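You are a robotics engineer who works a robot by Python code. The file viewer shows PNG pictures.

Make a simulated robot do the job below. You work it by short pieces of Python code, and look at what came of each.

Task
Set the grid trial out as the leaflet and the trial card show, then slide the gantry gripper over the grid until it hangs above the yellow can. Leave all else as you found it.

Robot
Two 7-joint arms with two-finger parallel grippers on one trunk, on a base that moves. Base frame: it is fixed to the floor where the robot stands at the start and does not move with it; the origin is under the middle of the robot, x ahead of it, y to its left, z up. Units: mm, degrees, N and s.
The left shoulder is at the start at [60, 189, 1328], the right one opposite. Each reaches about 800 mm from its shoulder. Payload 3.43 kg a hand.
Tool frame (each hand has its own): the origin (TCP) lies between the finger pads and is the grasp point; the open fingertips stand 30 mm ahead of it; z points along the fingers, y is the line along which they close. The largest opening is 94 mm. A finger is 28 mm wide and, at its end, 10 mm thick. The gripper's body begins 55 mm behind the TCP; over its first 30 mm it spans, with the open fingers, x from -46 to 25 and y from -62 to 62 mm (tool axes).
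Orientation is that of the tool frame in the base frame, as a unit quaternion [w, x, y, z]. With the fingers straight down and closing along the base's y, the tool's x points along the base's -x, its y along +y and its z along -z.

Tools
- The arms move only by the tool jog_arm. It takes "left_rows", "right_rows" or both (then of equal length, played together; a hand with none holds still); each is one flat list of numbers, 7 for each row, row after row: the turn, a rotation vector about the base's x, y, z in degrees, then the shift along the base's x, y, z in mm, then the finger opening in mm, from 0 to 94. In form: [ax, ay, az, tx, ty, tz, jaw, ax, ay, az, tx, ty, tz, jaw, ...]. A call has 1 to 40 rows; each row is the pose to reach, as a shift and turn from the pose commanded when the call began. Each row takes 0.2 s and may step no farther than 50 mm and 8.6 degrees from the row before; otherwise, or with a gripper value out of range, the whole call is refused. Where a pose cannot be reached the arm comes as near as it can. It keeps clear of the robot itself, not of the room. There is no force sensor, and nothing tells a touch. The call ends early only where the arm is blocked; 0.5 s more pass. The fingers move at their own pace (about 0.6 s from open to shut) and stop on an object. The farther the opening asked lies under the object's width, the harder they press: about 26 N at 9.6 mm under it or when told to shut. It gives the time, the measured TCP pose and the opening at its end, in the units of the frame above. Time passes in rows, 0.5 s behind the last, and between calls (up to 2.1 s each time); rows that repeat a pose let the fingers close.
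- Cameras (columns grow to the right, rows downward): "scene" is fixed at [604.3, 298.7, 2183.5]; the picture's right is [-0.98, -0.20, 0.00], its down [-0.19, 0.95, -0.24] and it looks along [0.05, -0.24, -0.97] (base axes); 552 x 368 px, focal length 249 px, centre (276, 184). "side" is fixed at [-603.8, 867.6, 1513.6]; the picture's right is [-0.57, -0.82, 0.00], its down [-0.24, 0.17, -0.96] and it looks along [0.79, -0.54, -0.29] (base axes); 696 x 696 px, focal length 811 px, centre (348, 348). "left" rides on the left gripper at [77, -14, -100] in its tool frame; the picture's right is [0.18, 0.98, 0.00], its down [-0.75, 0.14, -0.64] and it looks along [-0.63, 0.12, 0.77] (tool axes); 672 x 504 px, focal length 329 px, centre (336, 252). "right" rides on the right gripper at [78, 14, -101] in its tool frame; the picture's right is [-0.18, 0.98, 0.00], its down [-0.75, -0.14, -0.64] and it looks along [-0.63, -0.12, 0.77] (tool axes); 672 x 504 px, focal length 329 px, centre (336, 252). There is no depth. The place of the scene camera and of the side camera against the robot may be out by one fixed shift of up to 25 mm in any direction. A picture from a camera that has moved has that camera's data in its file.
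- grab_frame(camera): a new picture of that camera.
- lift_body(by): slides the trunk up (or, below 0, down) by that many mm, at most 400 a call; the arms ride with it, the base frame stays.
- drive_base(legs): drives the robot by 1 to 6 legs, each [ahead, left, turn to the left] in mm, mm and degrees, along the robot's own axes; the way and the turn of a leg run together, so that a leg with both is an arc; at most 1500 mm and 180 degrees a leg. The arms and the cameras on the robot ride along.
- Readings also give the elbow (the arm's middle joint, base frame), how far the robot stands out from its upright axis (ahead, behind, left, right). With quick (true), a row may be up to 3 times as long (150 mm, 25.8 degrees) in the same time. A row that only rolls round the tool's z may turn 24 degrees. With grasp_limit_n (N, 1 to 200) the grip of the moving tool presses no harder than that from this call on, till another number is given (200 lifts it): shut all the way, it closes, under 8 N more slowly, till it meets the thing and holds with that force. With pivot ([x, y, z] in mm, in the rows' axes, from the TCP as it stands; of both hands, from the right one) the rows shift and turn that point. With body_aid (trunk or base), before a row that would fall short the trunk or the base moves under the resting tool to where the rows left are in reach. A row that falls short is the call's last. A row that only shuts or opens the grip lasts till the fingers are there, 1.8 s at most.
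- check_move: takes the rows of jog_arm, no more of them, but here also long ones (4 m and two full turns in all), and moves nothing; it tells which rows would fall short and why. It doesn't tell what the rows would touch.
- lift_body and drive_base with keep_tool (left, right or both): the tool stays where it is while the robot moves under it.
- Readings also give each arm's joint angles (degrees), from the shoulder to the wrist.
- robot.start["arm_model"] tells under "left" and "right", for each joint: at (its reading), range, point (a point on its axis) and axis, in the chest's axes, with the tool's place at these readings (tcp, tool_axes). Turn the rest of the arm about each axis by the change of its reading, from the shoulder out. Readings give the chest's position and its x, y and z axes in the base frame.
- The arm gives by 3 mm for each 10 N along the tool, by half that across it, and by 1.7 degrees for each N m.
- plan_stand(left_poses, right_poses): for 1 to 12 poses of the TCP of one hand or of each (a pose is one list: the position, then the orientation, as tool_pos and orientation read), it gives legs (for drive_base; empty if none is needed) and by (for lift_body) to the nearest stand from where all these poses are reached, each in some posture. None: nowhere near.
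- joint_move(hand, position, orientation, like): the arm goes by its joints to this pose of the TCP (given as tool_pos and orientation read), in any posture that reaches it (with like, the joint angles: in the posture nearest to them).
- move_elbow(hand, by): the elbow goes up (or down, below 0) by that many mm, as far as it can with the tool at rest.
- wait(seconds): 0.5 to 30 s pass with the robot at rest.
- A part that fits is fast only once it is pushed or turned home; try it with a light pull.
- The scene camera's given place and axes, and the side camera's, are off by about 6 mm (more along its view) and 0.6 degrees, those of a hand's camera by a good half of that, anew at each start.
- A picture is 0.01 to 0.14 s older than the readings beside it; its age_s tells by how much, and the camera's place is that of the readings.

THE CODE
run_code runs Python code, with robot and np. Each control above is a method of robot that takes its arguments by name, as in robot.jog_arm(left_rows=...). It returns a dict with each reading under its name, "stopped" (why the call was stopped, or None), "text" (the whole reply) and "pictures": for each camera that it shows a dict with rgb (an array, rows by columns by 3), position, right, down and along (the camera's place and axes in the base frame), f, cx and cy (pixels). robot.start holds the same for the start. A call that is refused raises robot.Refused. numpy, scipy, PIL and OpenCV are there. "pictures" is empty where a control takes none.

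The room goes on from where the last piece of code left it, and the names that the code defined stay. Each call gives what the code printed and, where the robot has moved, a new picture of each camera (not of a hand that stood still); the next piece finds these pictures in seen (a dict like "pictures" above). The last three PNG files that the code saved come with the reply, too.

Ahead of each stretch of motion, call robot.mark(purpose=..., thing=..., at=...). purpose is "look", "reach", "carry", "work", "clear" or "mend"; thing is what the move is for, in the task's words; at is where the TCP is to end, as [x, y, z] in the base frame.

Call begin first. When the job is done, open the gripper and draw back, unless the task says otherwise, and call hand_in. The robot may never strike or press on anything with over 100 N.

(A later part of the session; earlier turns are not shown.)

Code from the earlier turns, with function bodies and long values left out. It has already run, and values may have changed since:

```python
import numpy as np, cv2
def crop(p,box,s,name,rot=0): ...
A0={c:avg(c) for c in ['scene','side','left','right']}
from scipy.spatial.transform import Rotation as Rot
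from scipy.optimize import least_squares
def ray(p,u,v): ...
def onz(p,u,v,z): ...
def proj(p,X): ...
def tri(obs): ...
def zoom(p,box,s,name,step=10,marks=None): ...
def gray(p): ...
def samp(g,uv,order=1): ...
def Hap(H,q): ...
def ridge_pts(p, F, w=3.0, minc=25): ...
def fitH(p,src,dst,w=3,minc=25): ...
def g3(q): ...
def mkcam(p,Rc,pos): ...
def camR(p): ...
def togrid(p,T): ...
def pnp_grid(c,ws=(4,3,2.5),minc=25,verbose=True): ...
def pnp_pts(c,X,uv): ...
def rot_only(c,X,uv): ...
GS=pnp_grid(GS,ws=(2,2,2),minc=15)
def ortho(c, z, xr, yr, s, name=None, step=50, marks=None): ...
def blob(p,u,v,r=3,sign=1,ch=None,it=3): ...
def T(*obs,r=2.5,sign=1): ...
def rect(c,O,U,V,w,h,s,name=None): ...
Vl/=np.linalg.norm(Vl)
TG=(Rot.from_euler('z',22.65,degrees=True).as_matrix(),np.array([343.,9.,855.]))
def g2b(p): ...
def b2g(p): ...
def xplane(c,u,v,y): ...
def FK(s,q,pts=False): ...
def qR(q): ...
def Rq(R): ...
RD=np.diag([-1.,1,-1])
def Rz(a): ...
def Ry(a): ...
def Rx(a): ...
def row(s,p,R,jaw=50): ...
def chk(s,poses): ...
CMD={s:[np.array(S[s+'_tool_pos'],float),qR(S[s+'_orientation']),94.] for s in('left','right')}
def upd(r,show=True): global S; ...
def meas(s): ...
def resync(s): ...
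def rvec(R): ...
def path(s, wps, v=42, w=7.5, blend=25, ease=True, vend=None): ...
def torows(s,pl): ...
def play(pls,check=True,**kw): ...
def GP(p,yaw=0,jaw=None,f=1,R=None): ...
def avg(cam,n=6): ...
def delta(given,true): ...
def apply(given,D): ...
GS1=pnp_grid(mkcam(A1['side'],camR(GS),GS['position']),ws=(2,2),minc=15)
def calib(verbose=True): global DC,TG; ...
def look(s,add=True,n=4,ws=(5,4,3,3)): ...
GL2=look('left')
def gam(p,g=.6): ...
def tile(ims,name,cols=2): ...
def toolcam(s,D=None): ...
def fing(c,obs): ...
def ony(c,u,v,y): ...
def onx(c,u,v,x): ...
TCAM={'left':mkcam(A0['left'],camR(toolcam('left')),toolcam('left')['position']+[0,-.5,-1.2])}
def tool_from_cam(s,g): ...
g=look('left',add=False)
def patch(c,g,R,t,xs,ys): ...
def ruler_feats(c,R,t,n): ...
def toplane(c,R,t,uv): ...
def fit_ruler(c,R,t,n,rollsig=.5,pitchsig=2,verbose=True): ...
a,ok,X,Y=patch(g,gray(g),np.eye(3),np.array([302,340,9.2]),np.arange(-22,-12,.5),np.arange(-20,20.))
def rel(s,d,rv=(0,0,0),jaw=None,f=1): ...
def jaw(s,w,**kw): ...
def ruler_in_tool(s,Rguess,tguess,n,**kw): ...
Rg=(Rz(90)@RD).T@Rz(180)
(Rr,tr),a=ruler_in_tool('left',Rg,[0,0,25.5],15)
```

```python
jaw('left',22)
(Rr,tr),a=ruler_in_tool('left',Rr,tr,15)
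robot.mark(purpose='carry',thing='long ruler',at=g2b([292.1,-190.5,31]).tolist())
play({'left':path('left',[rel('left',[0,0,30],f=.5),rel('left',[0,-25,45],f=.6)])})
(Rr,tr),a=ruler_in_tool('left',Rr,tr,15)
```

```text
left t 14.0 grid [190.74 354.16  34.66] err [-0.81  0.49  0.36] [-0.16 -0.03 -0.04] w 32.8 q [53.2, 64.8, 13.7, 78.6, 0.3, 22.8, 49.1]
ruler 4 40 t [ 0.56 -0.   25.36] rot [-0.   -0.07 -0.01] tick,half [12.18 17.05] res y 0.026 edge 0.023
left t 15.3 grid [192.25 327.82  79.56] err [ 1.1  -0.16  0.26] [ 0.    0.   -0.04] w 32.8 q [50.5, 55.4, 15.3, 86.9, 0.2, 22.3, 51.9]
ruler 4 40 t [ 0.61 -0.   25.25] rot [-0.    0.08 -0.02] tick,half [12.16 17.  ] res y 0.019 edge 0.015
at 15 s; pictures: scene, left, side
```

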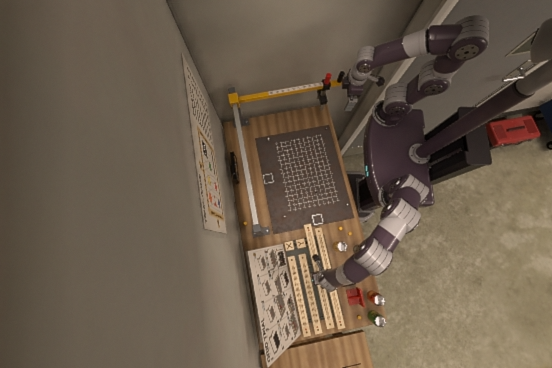

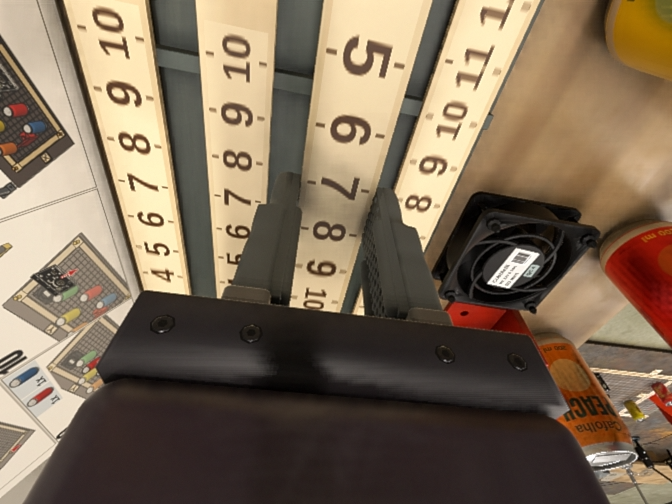

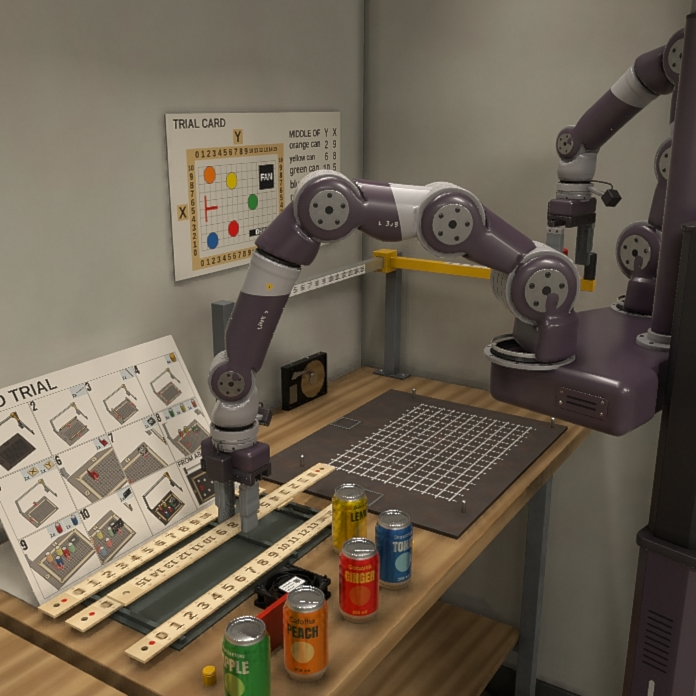

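```python
play({'left':path('left',[GP([182,60,82],90,22),GP([165,-80,82],60,22),GP([165,-145,82],0,22),GP([230,-183,75],-60,22),GP([292.1,-190.5,62],-90,22)],blend=40)})
g=look('left',ws=(8,6,5,5));calib()
def ruler_now(s,g,Rr,tr,n):
    c=mkcam(g,camR(TCAM[s]),TCAM[s]['position']);Rr,tr=fit_ruler(c,Rr,tr,n)
    p,R=tool_from_cam(s,g);half={15:220.2,10:165.1}[n];Rw=R@Rr;tw=p+R@tr
    print('tool',p,'ruler mid',tw,'holes',tw+Rw[:,1]*half,tw-Rw[:,1]*half,'rot',rvec(Rw@Rz(0 if n==15 else 90).T));return Rr,tr,Rw,tw
Rr,tr,Rw,tw=ruler_now('left',g,Rr,tr,15)
```

```text
left t 23.3 grid [ 292.97 -191.44   63.25] err [ 1.17 -0.52  1.25] [ 0.1  -0.06 -0.04] w 32.8 q [-17.9, 71.8, 5.4, 65.1, -0.2, 37.6, -59.3]
pnp 96 0.014 0.031 [ 277.18 -107.33  168.11]
shift [0.37 1.58 0.83] [-0.17  0.03  0.02]
TG [ 22.7  338.69  13.06 855.83] L [-0.25 -0.06  0.32  1.03 -2.11 -7.53] R [ 0.41  0.24 -0.29  1.7  -2.02 -0.04]
left 0 [-0.06  0.65 -0.9  -0.01  0.08  0.05]
right 0 [ 0.43  0.02 -1.    0.    0.02 -0.03]
left 1 [ 0.52 -0.76  0.29  0.05  0.05 -0.13]
right 1 [-0.51  0.11  0.74  0.01 -0.    0.06]
left 1 [-0.38 -0.3  -0.01  0.06 -0.    0.  ]
left 1 [ 0.01  0.22  0.6  -0.13  0.03  0.01]
ruler 4 22 t [ 0.59 -0.08 24.97] rot [ 0.05 -0.27  0.03] tick,half [12.1  16.99] res y 0.002 edge 0.012
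tool [ 292.17 -191.47   62.24] ruler mid [ 292.14 -190.83   37.27] holes [291.85  29.37  35.77] [ 292.44 -411.02   38.77] rot [-0.39 -0.2   0.08]
at 23 s; pictures: scene, left, side
```

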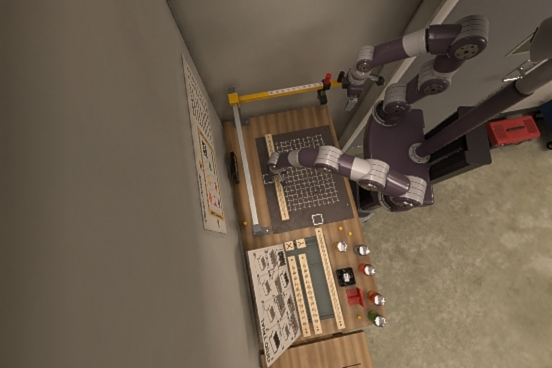

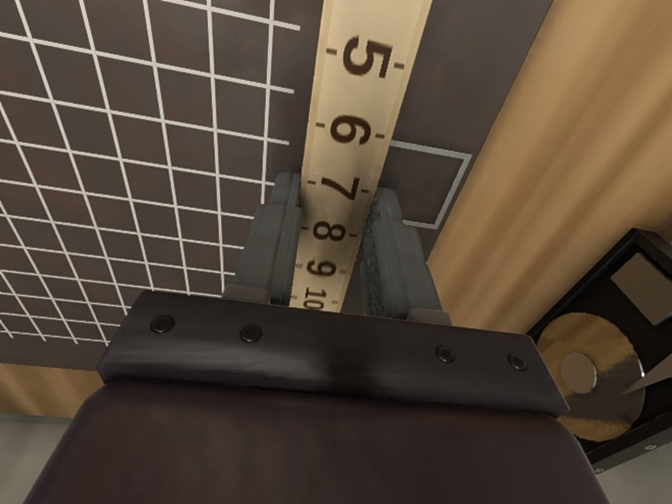

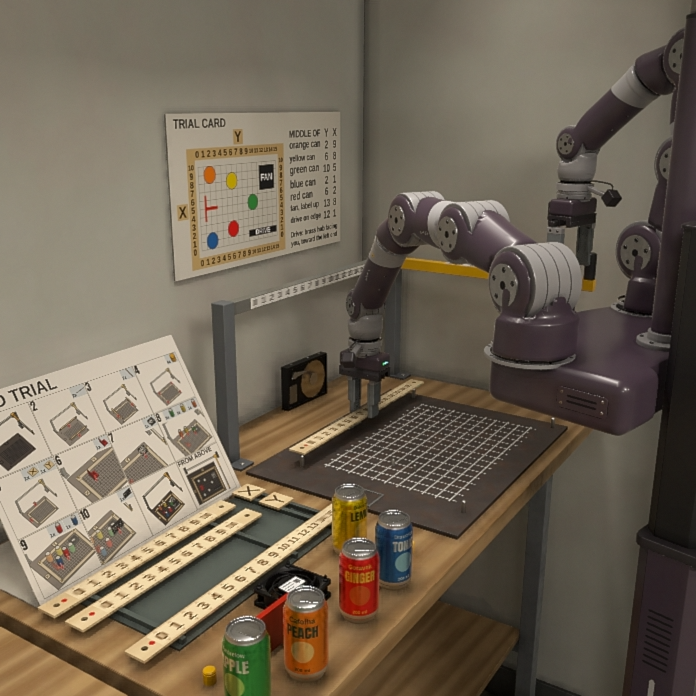

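```python
def side(n=6): return mkcam(avg('side',n),camR(GS1),GS1['position'])
gs=side();gr=look('right')
hl,hr=tw+Rw[:,1]*220.1,tw-Rw[:,1]*220.1
def around(c,X,r,s,marks=None,step=10):
    u,v=proj(c,X);return zoom(c,(int(u-r),int(v-r),int(u+r),int(v+r)),s,None,step,None if marks is None else proj(c,marks))
tile([around(gs,hl,22,14,[hl,[292,29.5,22]]),around(gs,hr,22,14,[hr,[292,-410.5,22]]),around(gr,hl,22,14,[hl,[292,29.5,22]]),around(gr,hr,22,14,[hr,[292,-410.5,22]])],'a.png')
for h in(hl,hr):print(T((gs,*proj(gs,h)),(gr,*proj(gr,h)),r=2.5,sign=-1))
```

```text
pnp 284 0.012 0.036 [-125.52 -350.54  476.92]
shift [-1.1  -0.7  -1.19] [0.13 0.02 0.05]
(array([289.25,  30.17,  35.48]), [[0.9, 1.1], [0.9, 1.5]])
(array([ 291.87, -410.38,   38.15]), [[0.1, 0.1], [0.1, 0.2]])
at 23 s; pictures: a.png
```

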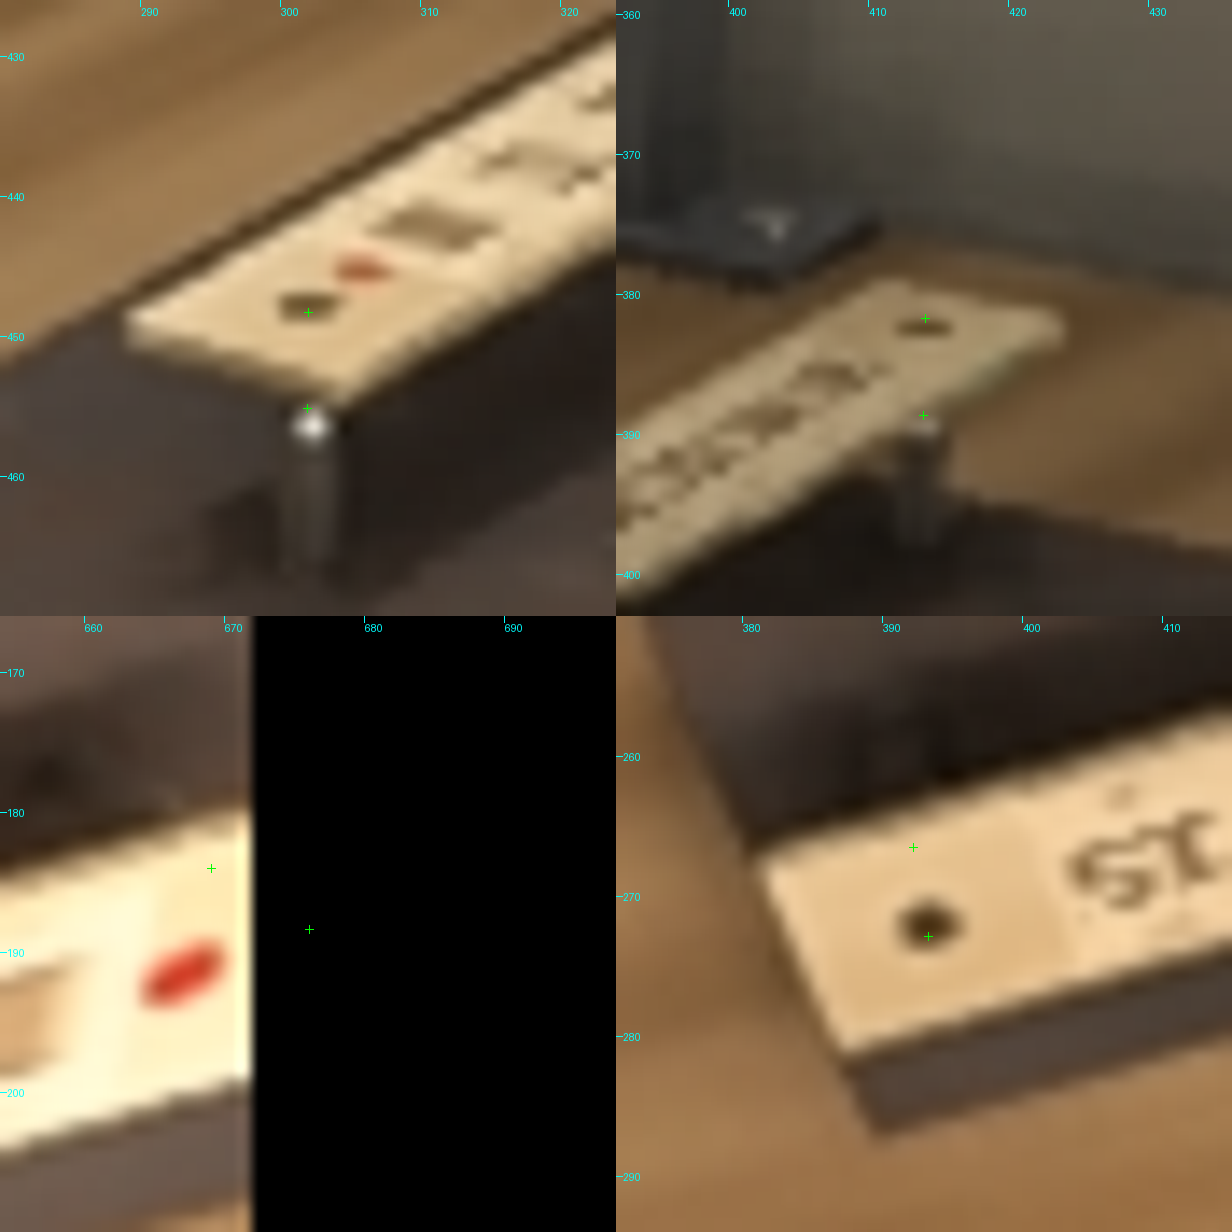

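```python
play({'left':path('left',[rel('left',[0,.2,-20],[.22,0,-.04],f=.2)])})
g=look('left',ws=(8,6,5,5));Rr,tr,Rw,tw=ruler_now('left',g,Rr,tr,15)
gs=side();gr=mkcam(avg('right',4),camR(gr),gr['position'])
hl,hr=tw+Rw[:,1]*220.1,tw-Rw[:,1]*220.1
tile([around(gs,hl,22,12,[hl,[292,29.5,22]]),around(gr,hr,22,12,[hr,[292,-410.5,22]])],'a.png')
```

```text
left t 24.6 grid [ 293.51 -191.05   43.96] err [ 1.34 -1.11  1.95] [-0.01 -0.21 -0.  ] w 32.8 q [-17.9, 74.7, 5.7, 63.1, -0.4, 36.3, -59.2]
pnp 80 0.011 0.036 [ 276.26 -106.97  147.59]
shift [ 0.22 -1.41 -0.5 ] [ 0.08  0.06 -0.  ]
ruler 5 22 t [ 0.55  0.01 25.11] rot [-0.02  1.49 -0.06] tick,half [12.1  16.98] res y 0.018 edge 0.02
tool [ 291.48 -191.07   41.73] ruler mid [ 291.6  -190.45   16.62] holes [291.22  29.71  20.94] [ 291.99 -410.6    12.3 ] rot [ 1.12 -0.37  0.1 ]
at 25 s; pictures: scene, left, side, a.png
```

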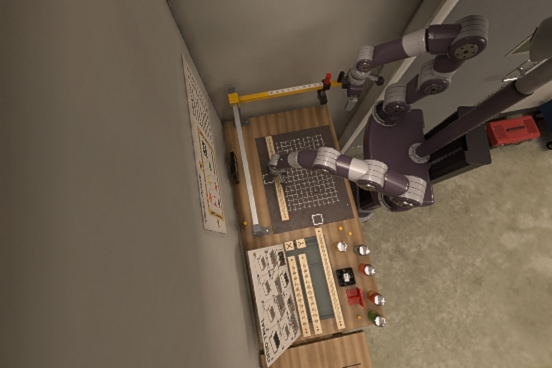

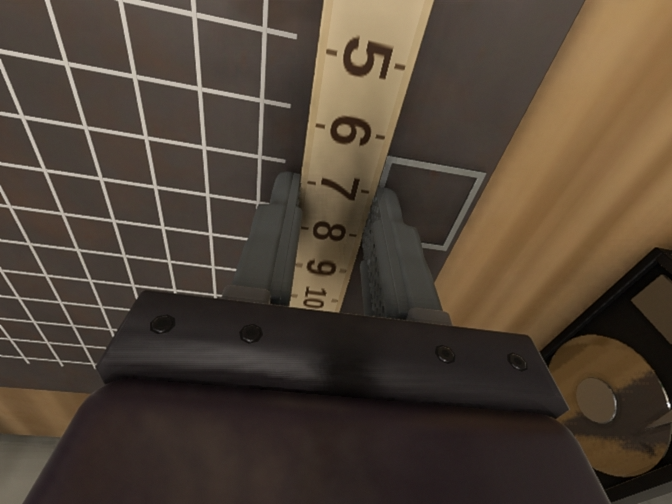

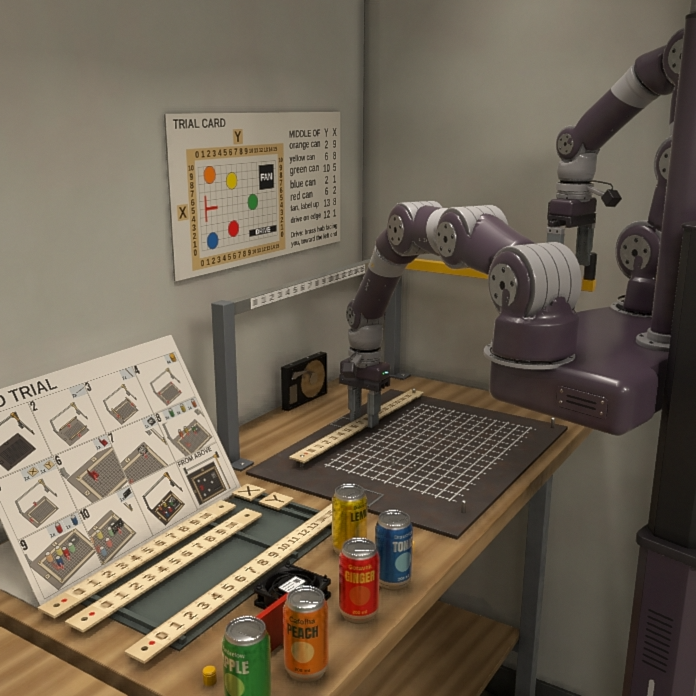

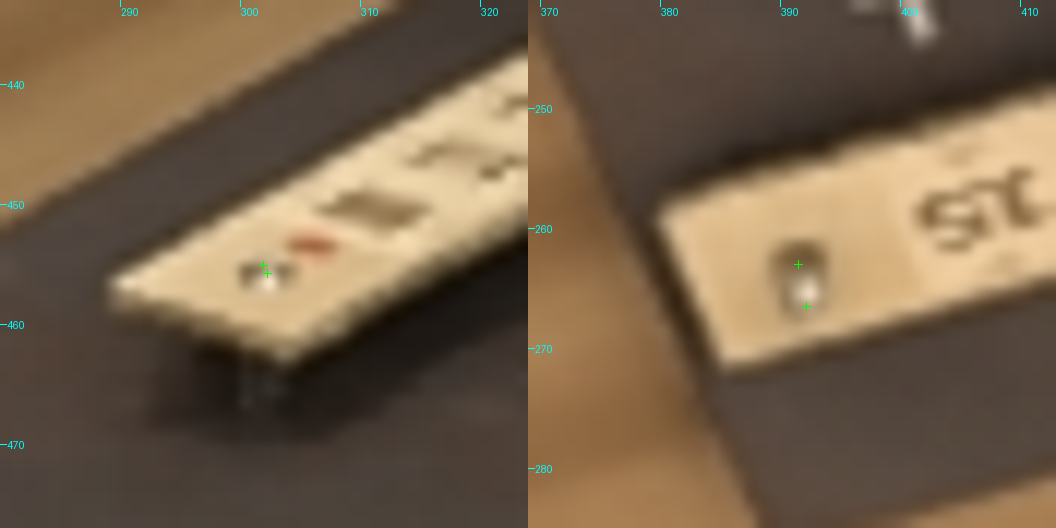

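```python
play({'left':path('left',[rel('left',[.55,-.1,0],[0,0,-.12],f=.02),rel('left',[.6,-.1,-5],[0,0,-.12],f=.15)])})
def ends(n=15):
    global g,Rr,tr,Rw,tw,gs,gr
    g=look('left',ws=(8,6,5,5));Rr,tr,Rw,tw=ruler_now('left',g,Rr,tr,n)
    gs=side();gr=mkcam(avg('right',4),camR(gr),gr['position']);h={15:220.1,10:165}[n]
    hl,hr=tw+Rw[:,1]*h,tw-Rw[:,1]*h
    tile([around(gs,hl,22,12,[hl]),around(gr,hr,22,12,[hr])],'a.png')
ends()
```

```text
left t 25.8 grid [ 293.1  -190.99   37.56] err [ 0.35 -1.35  0.55] [-0.27 -0.18  0.37] w 32.8 q [-17.7, 75.8, 5.6, 62.1, 0.1, 36.3, -59.8]
pnp 76 0.012 0.042 [ 276.64 -106.12  141.34]
shift [-0.66  0.61 -0.64] [-0.11 -0.02 -0.06]
ruler 3 21 t [ 0.56 -0.08 24.88] rot [ 0.03 -0.24  0.09] tick,half [12.08 16.97] res y 0.001 edge 0.012
tool [ 291.56 -190.66   35.79] ruler mid [ 291.53 -190.14   10.91] holes [291.5   30.04  13.37] [ 291.56 -410.33    8.44] rot [ 0.64 -0.18  0.01]
at 26 s; pictures: scene, left, side, a.png
```

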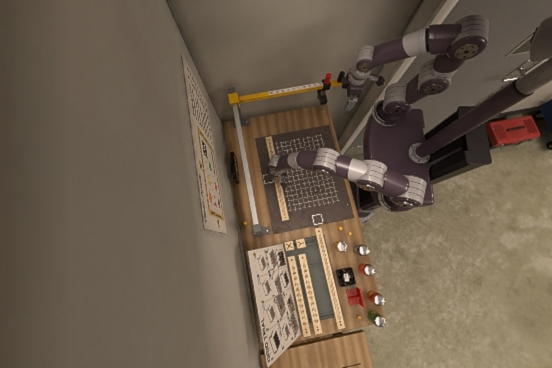

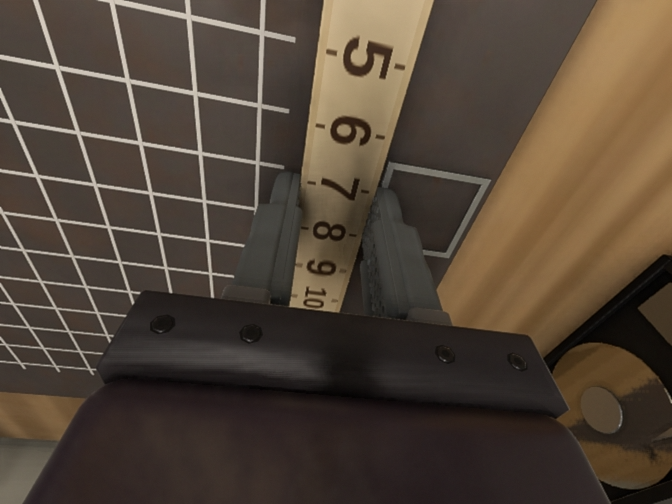

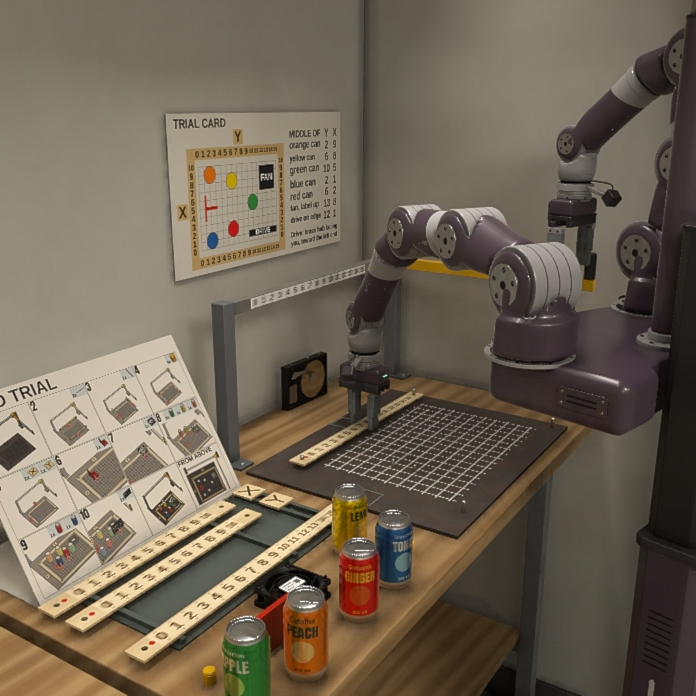

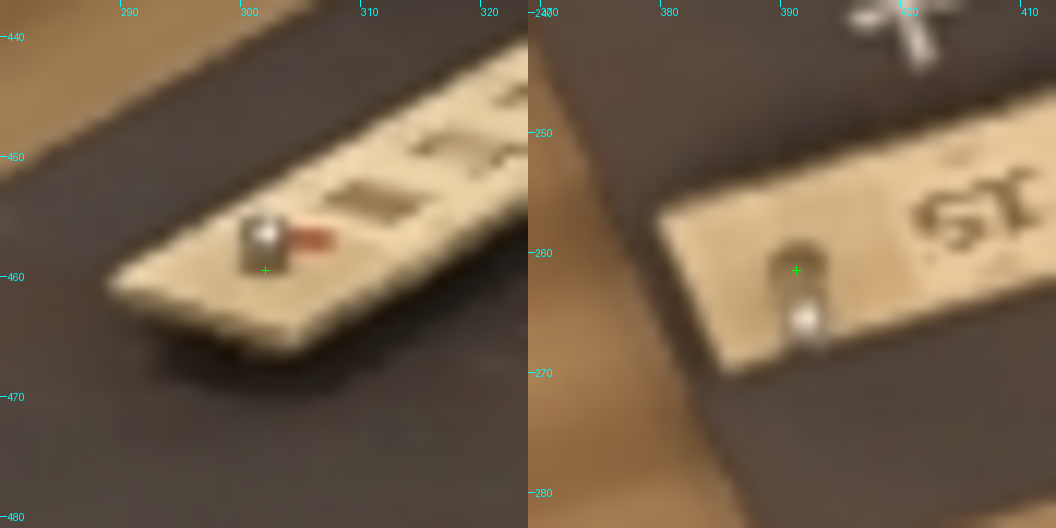

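```python
play({'left':path('left',[rel('left',[0,0,-5.8],f=.12)])})
g=look('left',ws=(8,6,5,5));Rr,tr,Rw,tw=ruler_now('left',g,Rr,tr,15)
robot.mark(purpose='clear',thing='long ruler',at=g2b([290,-185,70]).tolist())
jaw('left',45)
g=look('left',ws=(8,6,5,5));_=ruler_now('left',g,Rr,tr,15)
robot.mark(purpose='reach',thing='second long ruler',at=g2b([137,354.5,33]).tolist())
play({'left':path('left',[rel('left',[0,0,40],f=.7),GP([235,0,125],-90,45),GP([150,290,140],-90,45),GP([137.3,354.5,85],-90,45)],blend=30)})
g=look('left',add=False);print(tool_from_cam('left',g)[0])
R_,t_=fit_ruler(g,np.eye(3),[137,354.5,7.8],15)
ortho(g,7.6,(40,260),(200,440),4,'a.png',10)
```

```text
left t 26.7 grid [ 293.57 -189.89   33.56] err [ 0.35 -0.15  2.35] [-0.2  -0.5   0.21] w 32.8 q [-17.8, 76.6, 5.5, 61.4, -0.1, 36.2, -59.5]
pnp 75 0.017 0.042 [ 276.44 -106.19  137.92]
shift [ 0.04  0.05 -0.76] [-0.05  0.06  0.03]
ruler 3 20 t [ 0.56 -0.08 24.87] rot [ 0.03 -0.13  0.01] tick,half [12.08 16.98] res y 0.001 edge 0.014
tool [ 291.71 -190.68   32.37] ruler mid [ 291.74 -190.14    7.5 ] holes [291.69  30.05   9.57] [ 291.79 -410.33    5.42] rot [ 0.54 -0.33  0.01]
left t 27.2 grid [ 293.96 -189.72   33.66] err [0.65 0.15 2.45] [-0.23  0.07  0.21] w 44.7 q [-17.7, 76.9, 5.3, 61.0, 0.2, 37.0, -59.8]
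pnp 73 0.017 0.035 [ 277.58 -106.23  138.3 ]
shift [ 0.45 -0.35 -1.68] [ 0.03 -0.02 -0.06]
ruler 5 21 t [ 0.49 -0.36 28.48] rot [ 0.03 -0.61  0.03] tick,half [12.04 16.95] res y 0.002 edge 0.024
tool [ 292.05 -190.56   32.51] ruler mid [ 291.62 -190.06    4.03] holes [291.8   30.14   4.11] [ 291.44 -410.26    3.95] rot [ 0.02  0.11 -0.05]
left t 31.9 grid [136.91 356.2   86.36] err [-1.02  1.42  1.36] [ 0.1  -0.06  0.14] w 45.2 q [58.1, 52.3, 15.8, 93.6, -0.1, 18.2, -135.4]
[135.77 355.81  84.43]
Traceback (most recent call last):
  File "code27", line 10, in <module>
    R_,t_=fit_ruler(g,np.eye(3),[137,354.5,7.8],15)
          ~~~~~~~~~^^^^^^^^^^^^^^^^^^^^^^^^^^^^^^^^
  File "code20", line 38, in fit_ruler
    s=least_squares(res,[0,0,0,0,0,0,12.3,17.4],loss='soft_l1');R,t=mk(s.x)
  File "code20", line 36, in res
    RR,tt=mk(x);f=toplane(c,RR,tt,F[:,2:]);e=toplane(c,RR,tt,E[:,2:]);dr=rvec(R00.T@RR)
                                  ~^^^^^^
IndexError: too many indices for array: array is 1-dimensional, but 2 were indexed
at 32 s; pictures: scene, left, side
```

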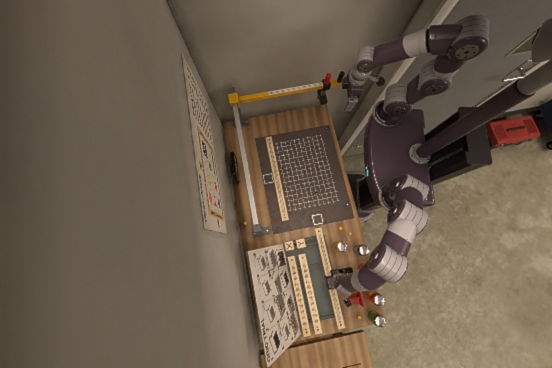

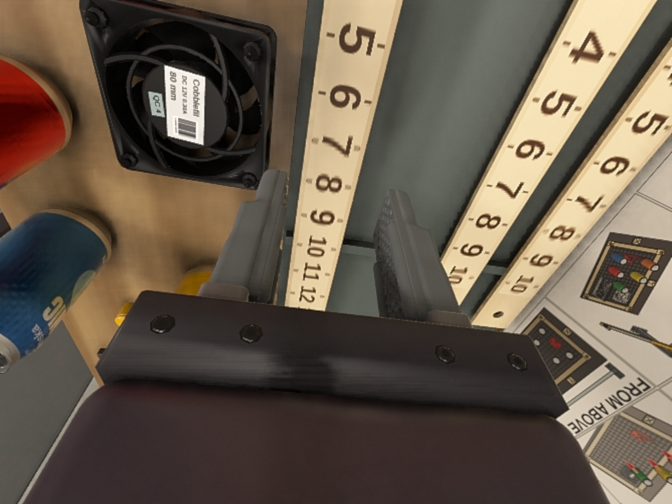

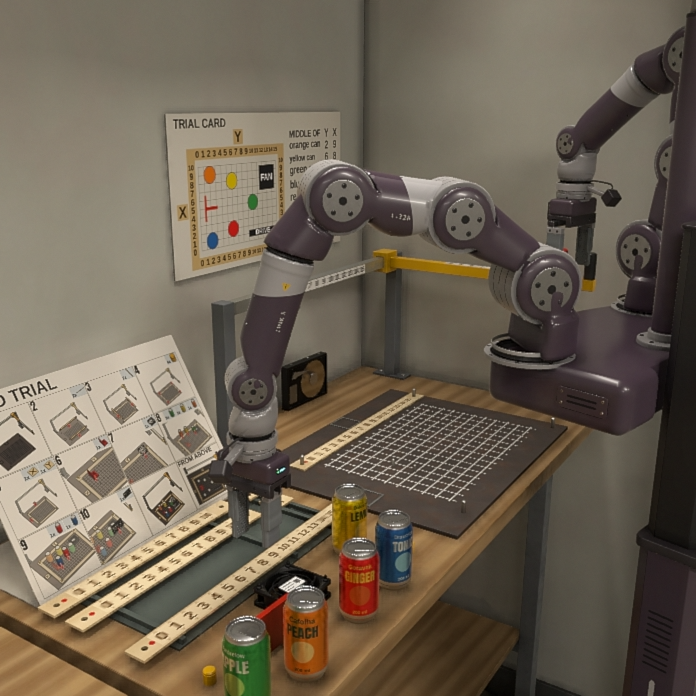

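```python
ortho(g,7.6,(0,330),(180,440),3.5,'a.png',10)
F,E=ruler_feats(g,np.eye(3),np.array([137,354.5,7.8]),15);print(len(F),len(E))
```

```text
5 51
at 32 s; pictures: a.png
```

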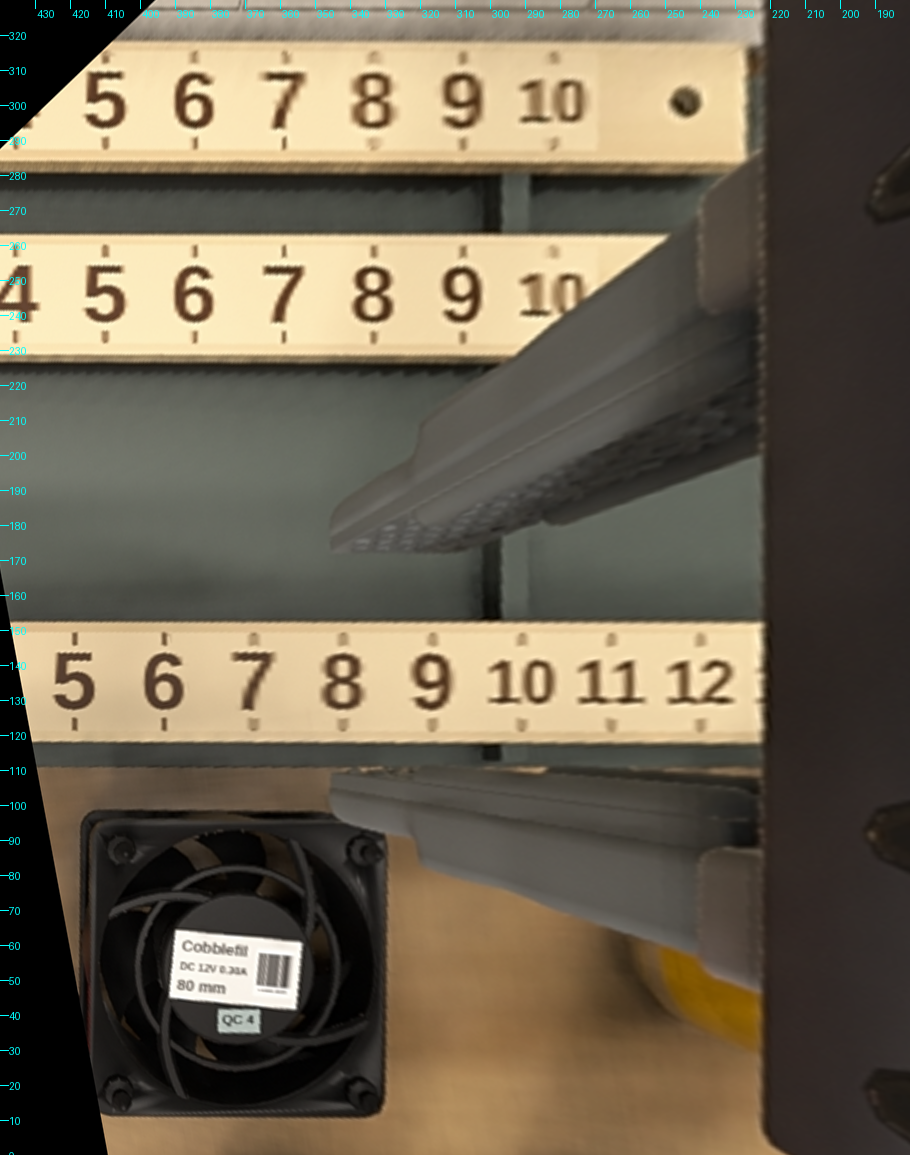

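```python
R_,t_=fit_ruler(g,np.eye(3),[135.3,354.8,8],15)
p,R=tool_from_cam('left',g);d=t_+[0,0,25.6]-p;print(d,rvec(R@(Rz(-90)@RD).T))
play({'left':path('left',[rel('left',[d[0],d[1],d[2]*.4],jaw=42,f=.6),rel('left',d,jaw=42,f=.5)])})
Rg=(Rz(-90)@RD).T
(Rr,tr),a=ruler_in_tool('left',Rg,[0,0,25.5],15)
```

```text
ruler 16 103 t [135.01 355.21   8.61] rot [-0.01 -0.05 -0.09] tick,half [12.2  17.03] res y 0.026 edge 0.031
[ -0.76  -0.6  -50.22] [ 0.12 -0.    0.04]
left t 33.3 grid [137.77 354.65  36.36] err [0.85 1.17 1.59] [-0.1   0.06  0.14] w 41.9 q [58.0, 60.0, 17.0, 88.0, -0.1, 15.1, -135.3]
ruler 9 63 t [ 0.57 -1.09 26.86] rot [-0.   -0.09  0.13] tick,half [12.17 17.02] res y 0.02 edge 0.021
at 33 s; pictures: scene, left, side
```

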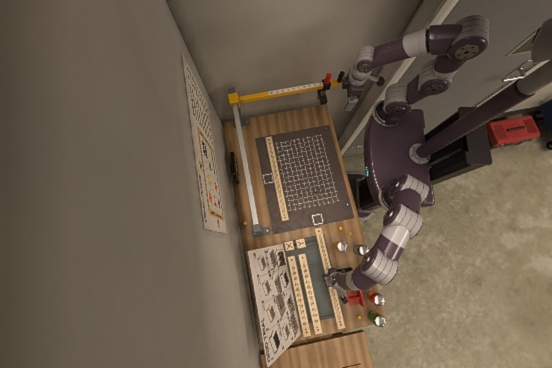

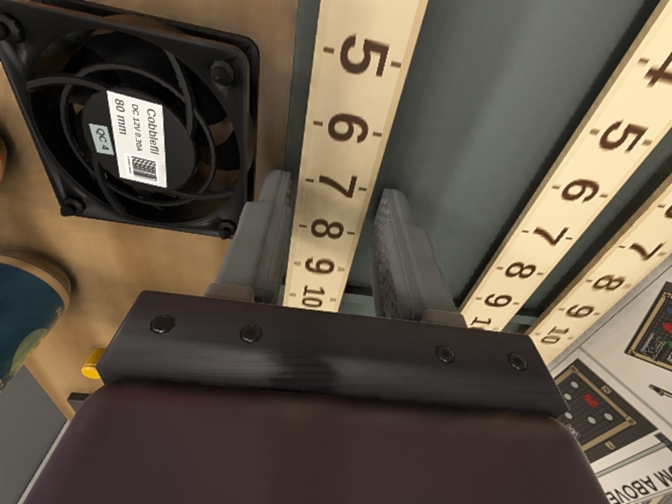

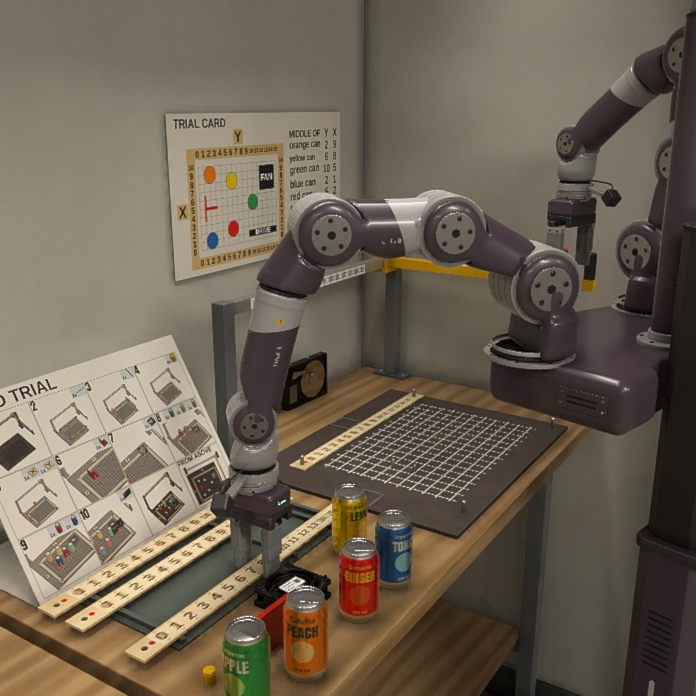

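```python
jaw('left',22)
robot.mark(purpose='carry',thing='second long ruler',at=g2b([-38,-190.5,32]).tolist())
play({'left':path('left',[rel('left',[0,0,32],f=.5),GP([138,300,82],-90,22),GP([135,-75,82],-90,22),GP([10,-175,72],-90,22),GP([-37.7,-190.4,57],-90,22,.7)],blend=35)})
tr[1]=0
ends()
```

```text
left t 33.8 grid [137.77 354.65  36.16] err [0.85 1.17 1.39] [-0.19  0.13  0.14] w 33.0 q [58.0, 60.1, 16.9, 87.9, -0.2, 15.2, -135.1]
left t 38.9 grid [ -38.05 -192.27   57.67] err [ 0.4  -1.86  0.67] [-0.03  0.16  0.14] w 33.0 q [-54.7, 47.7, 24.7, 115.4, -0.9, -7.8, -21.8]
pnp 118 0.01 0.028 [ -53.68 -106.51  161.51]
shift [ 0.16  0.94 -0.46] [ 0.09  0.06 -0.07]
ruler 5 34 t [ 0.44 -0.1  26.51] rot [0.  0.1 0. ] tick,half [12.15 17.01] res y 0.011 edge 0.013
tool [ -39.21 -190.86   55.74] ruler mid [ -39.36 -190.41   29.23] holes [-39.27  29.79  29.38] [ -39.46 -410.61   29.08] rot [ 0.04  0.13 -0.02]
at 39 s; pictures: scene, left, side, a.png
```

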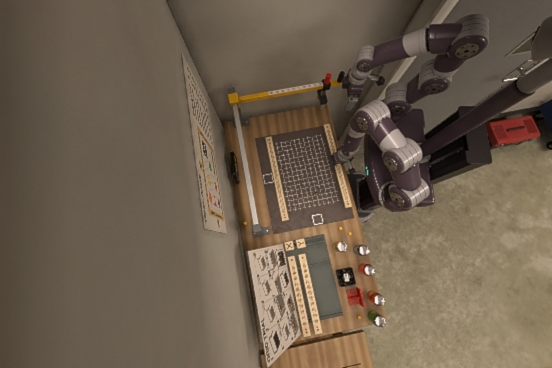

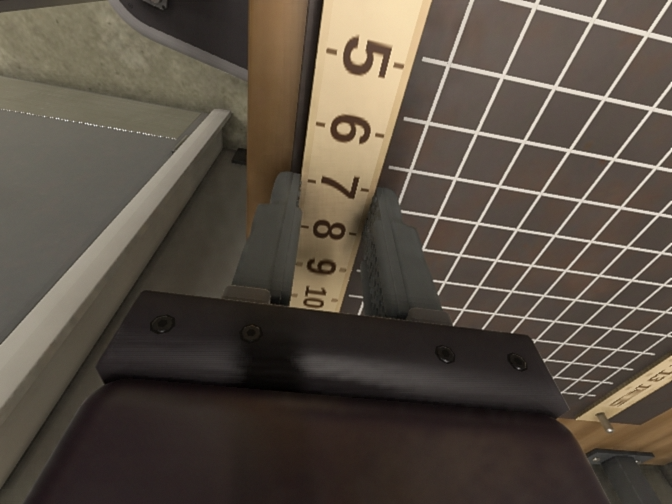

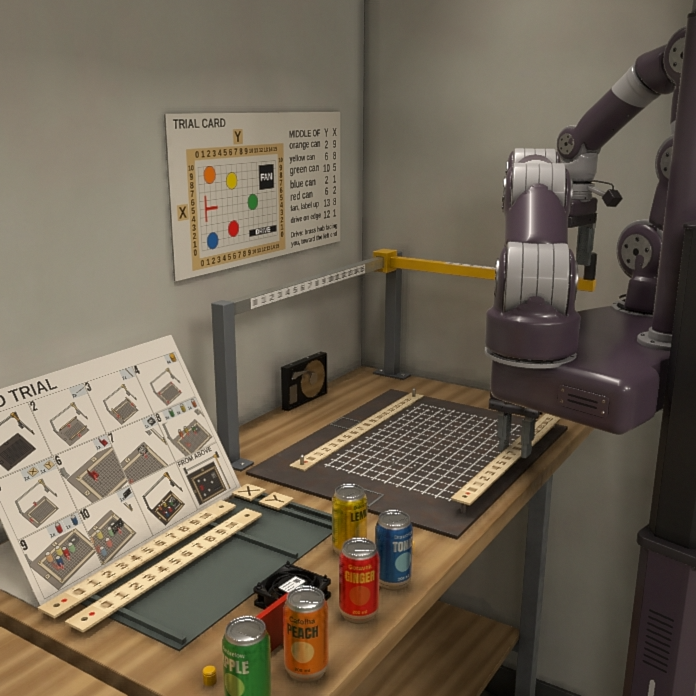

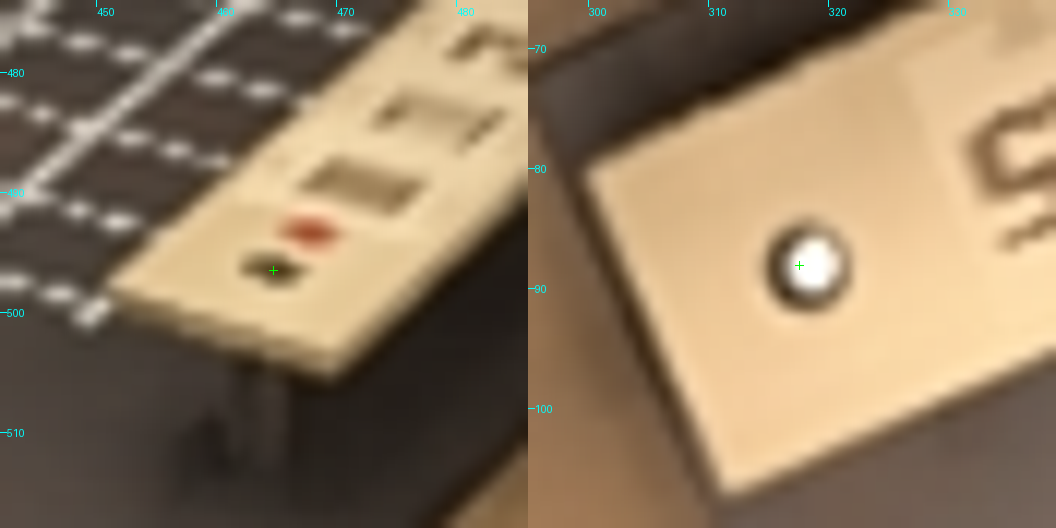

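```python
play({'left':path('left',[rel('left',[1.35,.2,-1.5],f=.05),rel('left',[1.35,.2,-16],f=.15)])})
ends()
```

```text
left t 40.4 grid [ -37.36 -190.61   41.27] err [-0.77 -0.77  0.27] [-0.03  0.16  0.14] w 33.0 q [-54.3, 50.5, 25.3, 113.2, -0.9, -9.0, -22.2]
pnp 111 0.012 0.031 [ -51.99 -106.14  146.18]
shift [ 0.49  0.16 -0.11] [-0.03 -0.02 -0.04]
ruler 5 31 t [ 0.45 -0.08 26.51] rot [-0.01 -0.03 -0.01] tick,half [12.14 16.99] res y 0.011 edge 0.016
tool [ -37.52 -190.52   40.43] ruler mid [ -37.66 -190.06   13.92] holes [-37.59  30.14  13.91] [ -37.73 -410.26   13.93] rot [-0.    0.12 -0.02]
at 40 s; pictures: scene, left, side, a.png
```

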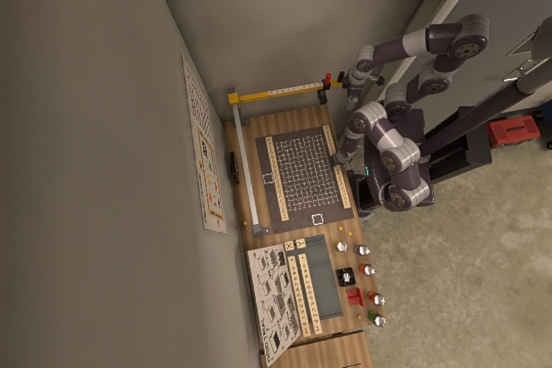

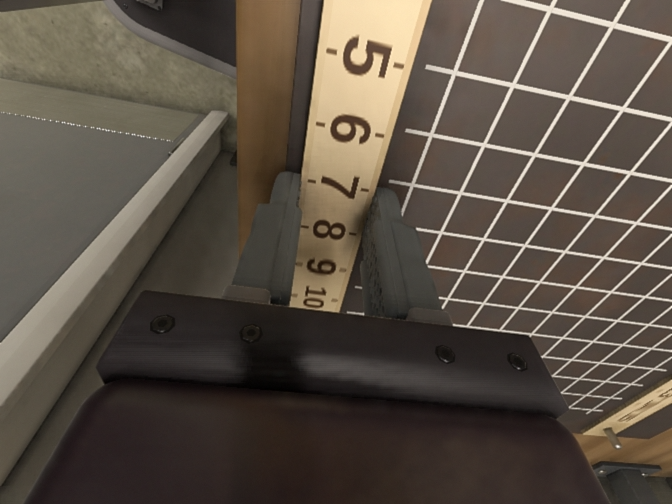

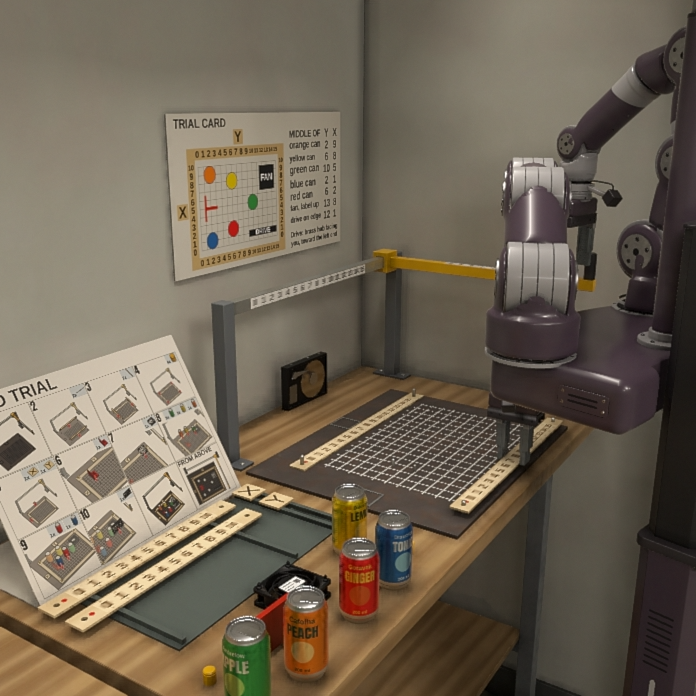

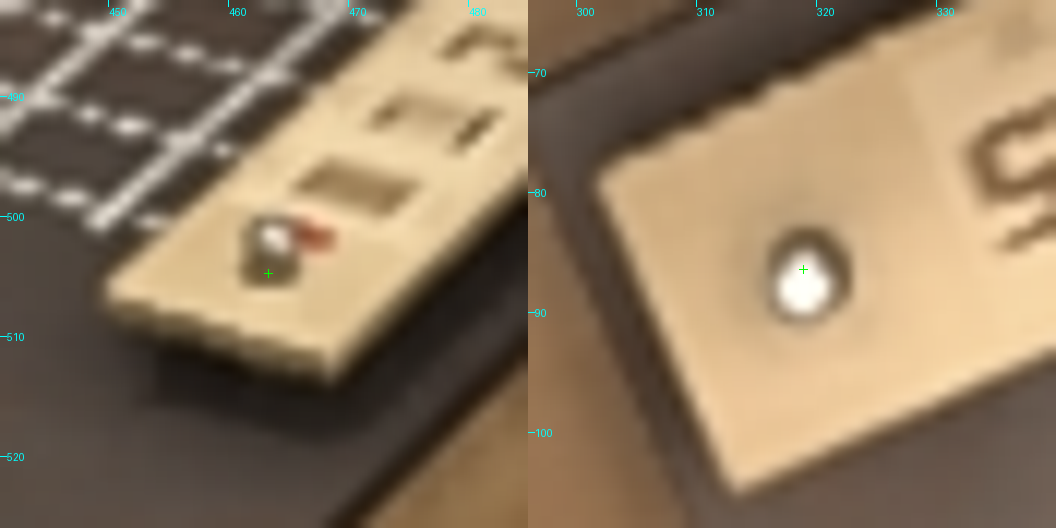

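```python
play({'left':path('left',[rel('left',[0,0,-8.3],f=.15)])})
robot.mark(purpose='clear',thing='second long ruler',at=g2b([-38,-190,70]).tolist())
jaw('left',43)
g=look('left',ws=(8,6,5,5));_=ruler_now('left',g,Rr,tr+[0,0,1.5],15);calib(False)
robot.mark(purpose='reach',thing='short ruler',at=g2b([247,409.5,33]).tolist())
play({'left':path('left',[rel('left',[0,0,35],f=.7),GP([80,-20,110],-90,43),GP([205,190,125],-90,43),GP([247,409.5,80],-90,43)],blend=30)})
g=look('left',add=False);print(tool_from_cam('left',g)[0])
def fit_ruler_s(g,R,t,n,**kw):
    best=max(((len(ruler_feats(g,R,np.array(t,float)+R@[dx,dy,0],n)[0]),-abs(dx)-abs(dy),dx,dy) for dx in(-3,-1.5,0,1.5,3) for dy in(-2,0,2)))
    return fit_ruler(g,R,np.array(t,float)+R@[best[2],best[3],0],n,**kw)
R_,t_=fit_ruler_s(g,np.eye(3),[246,409.5,8.3],10)
```

```text
left t 41.6 grid [ -35.67 -190.99   34.97] err [ 0.93 -0.47  2.27] [-0.03  0.16  0.14] w 33.0 q [-54.3, 51.9, 25.5, 112.0, -1.1, -9.4, -22.0]
left t 42.2 grid [ -35.17 -189.79   33.87] err [0.93 0.83 1.17] [-0.03  0.16  0.14] w 42.7 q [-54.2, 52.1, 25.5, 111.8, -1.0, -9.4, -22.1]
pnp 98 0.014 0.035 [ -51.18 -106.17  137.72]
shift [-0.07  0.71  0.12] [-0.03  0.04 -0.17]
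ruler 6 34 t [ 0.25 -0.73 28.05] rot [-0.23 -0.15  0.02] tick,half [12.16 16.98] res y 0.019 edge 0.014
tool [ -36.82 -190.47   31.88] ruler mid [ -37.65 -190.19    3.84] holes [-37.61  30.01   3.41] [ -37.69 -410.39    4.27] rot [-0.11 -0.03 -0.01]
left t 47.3 grid [247.11 407.49  82.76] err [ 0.87 -1.81  2.76] [-0.03  0.16  0.05] w 42.7 q [53.6, 73.9, -0.4, 64.9, -0.2, 41.7, -130.9]
[246.08 408.83  81.79]
ruler 14 103 t [246.13 409.78   7.98] rot [-0.15  0.01 -0.04] tick,half [12.19 17.06] res y 0.074 edge 0.027
at 47 s; pictures: scene, left, side
```

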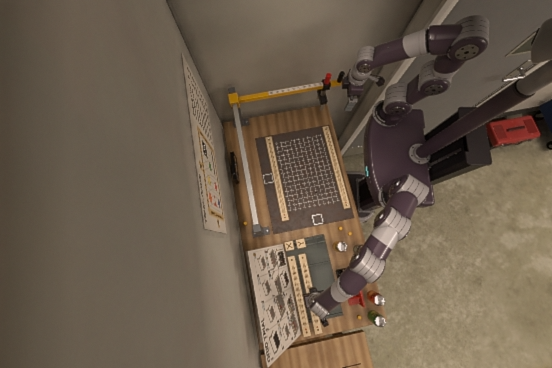

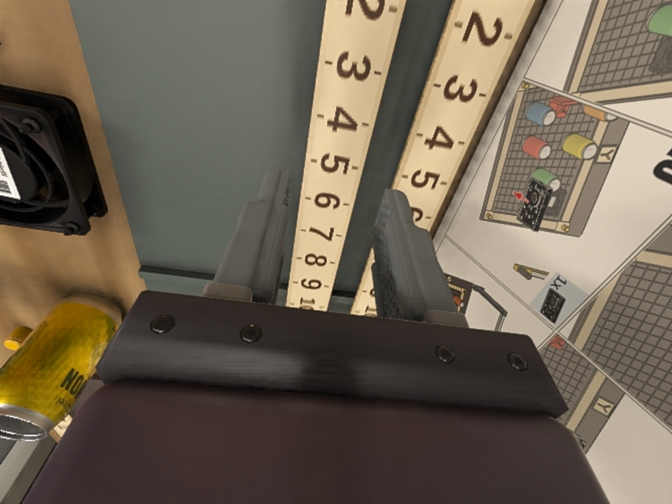

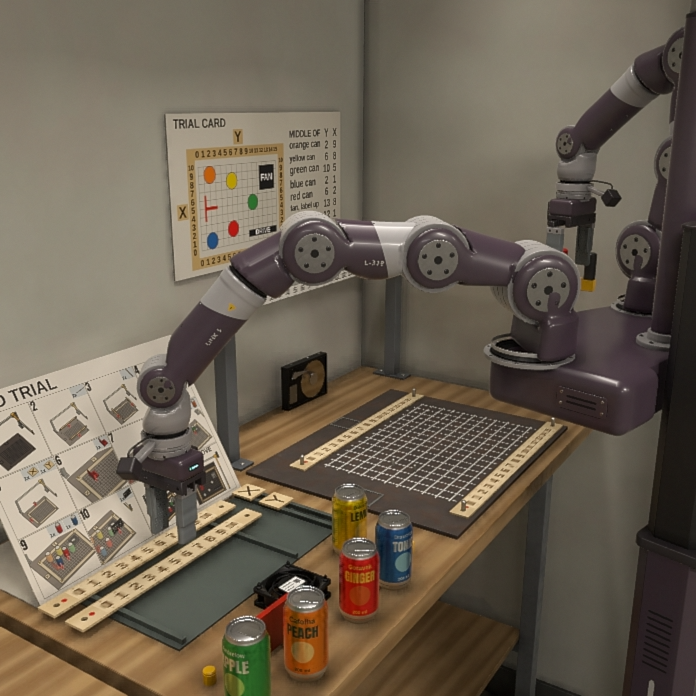

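```python
HL10=g
rect(g,[478.9,585,257.5]+Vl*195+np.array([0,-90,0]),[0,-1,0],Vl,150,105,8,'b.png')
p,R=tool_from_cam('left',g);d=t_+[0,0,25.2]-p;print(d,rvec(R@(Rz(-90)@RD).T))
play({'left':path('left',[rel('left',[d[0],d[1],d[2]*.4],f=.6),rel('left',d,f=.5)])})
(Rr,tr),a=ruler_in_tool('left',Rg,[0,0,25.5],10)
assert 23.5<tr[2]<27.3 and abs(tr[1])<2.5
jaw('left',22);tr[1]=0
robot.mark(purpose='carry',thing='short ruler',at=g2b([127,-410.3,34]).tolist())
play({'left':path('left',[rel('left',[0,0,32],f=.5),GP([235,340,82],-90,22),GP([185,0,82],-85,22),GP([140,-300,78],-15,22),GP([127.5,-409.8,57],0,22,.7)],blend=35)})
```

```text
[  0.05   0.95 -48.61] [-0.01  0.18  0.09]
left t 48.6 grid [247.47 409.4   34.06] err [ 0.8  -0.8   2.67] [-0.19  0.13  0.05] w 42.7 q [53.7, 82.0, -0.3, 57.9, -0.1, 40.6, -131.0]
ruler 11 60 t [ 0.2  -0.13 24.03] rot [-0.19  0.1   0.12] tick,half [12.16 16.97] res y 0.051 edge 0.025
left t 49.1 grid [247.16 409.43  33.86] err [ 0.5  -0.9   2.47] [-0.22  0.29  0.05] w 32.9 q [53.7, 82.0, -0.3, 57.9, -0.2, 40.6, -131.0]
left t 55.7 grid [ 129.63 -410.16   57.76] err [2.1  0.5  0.76] [-0.11 -0.02 -0.2 ] w 32.9 q [-47.5, 84.0, -1.1, 48.0, 0.0, 48.9, 59.8]
at 56 s; pictures: scene, left, side, b.png
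```

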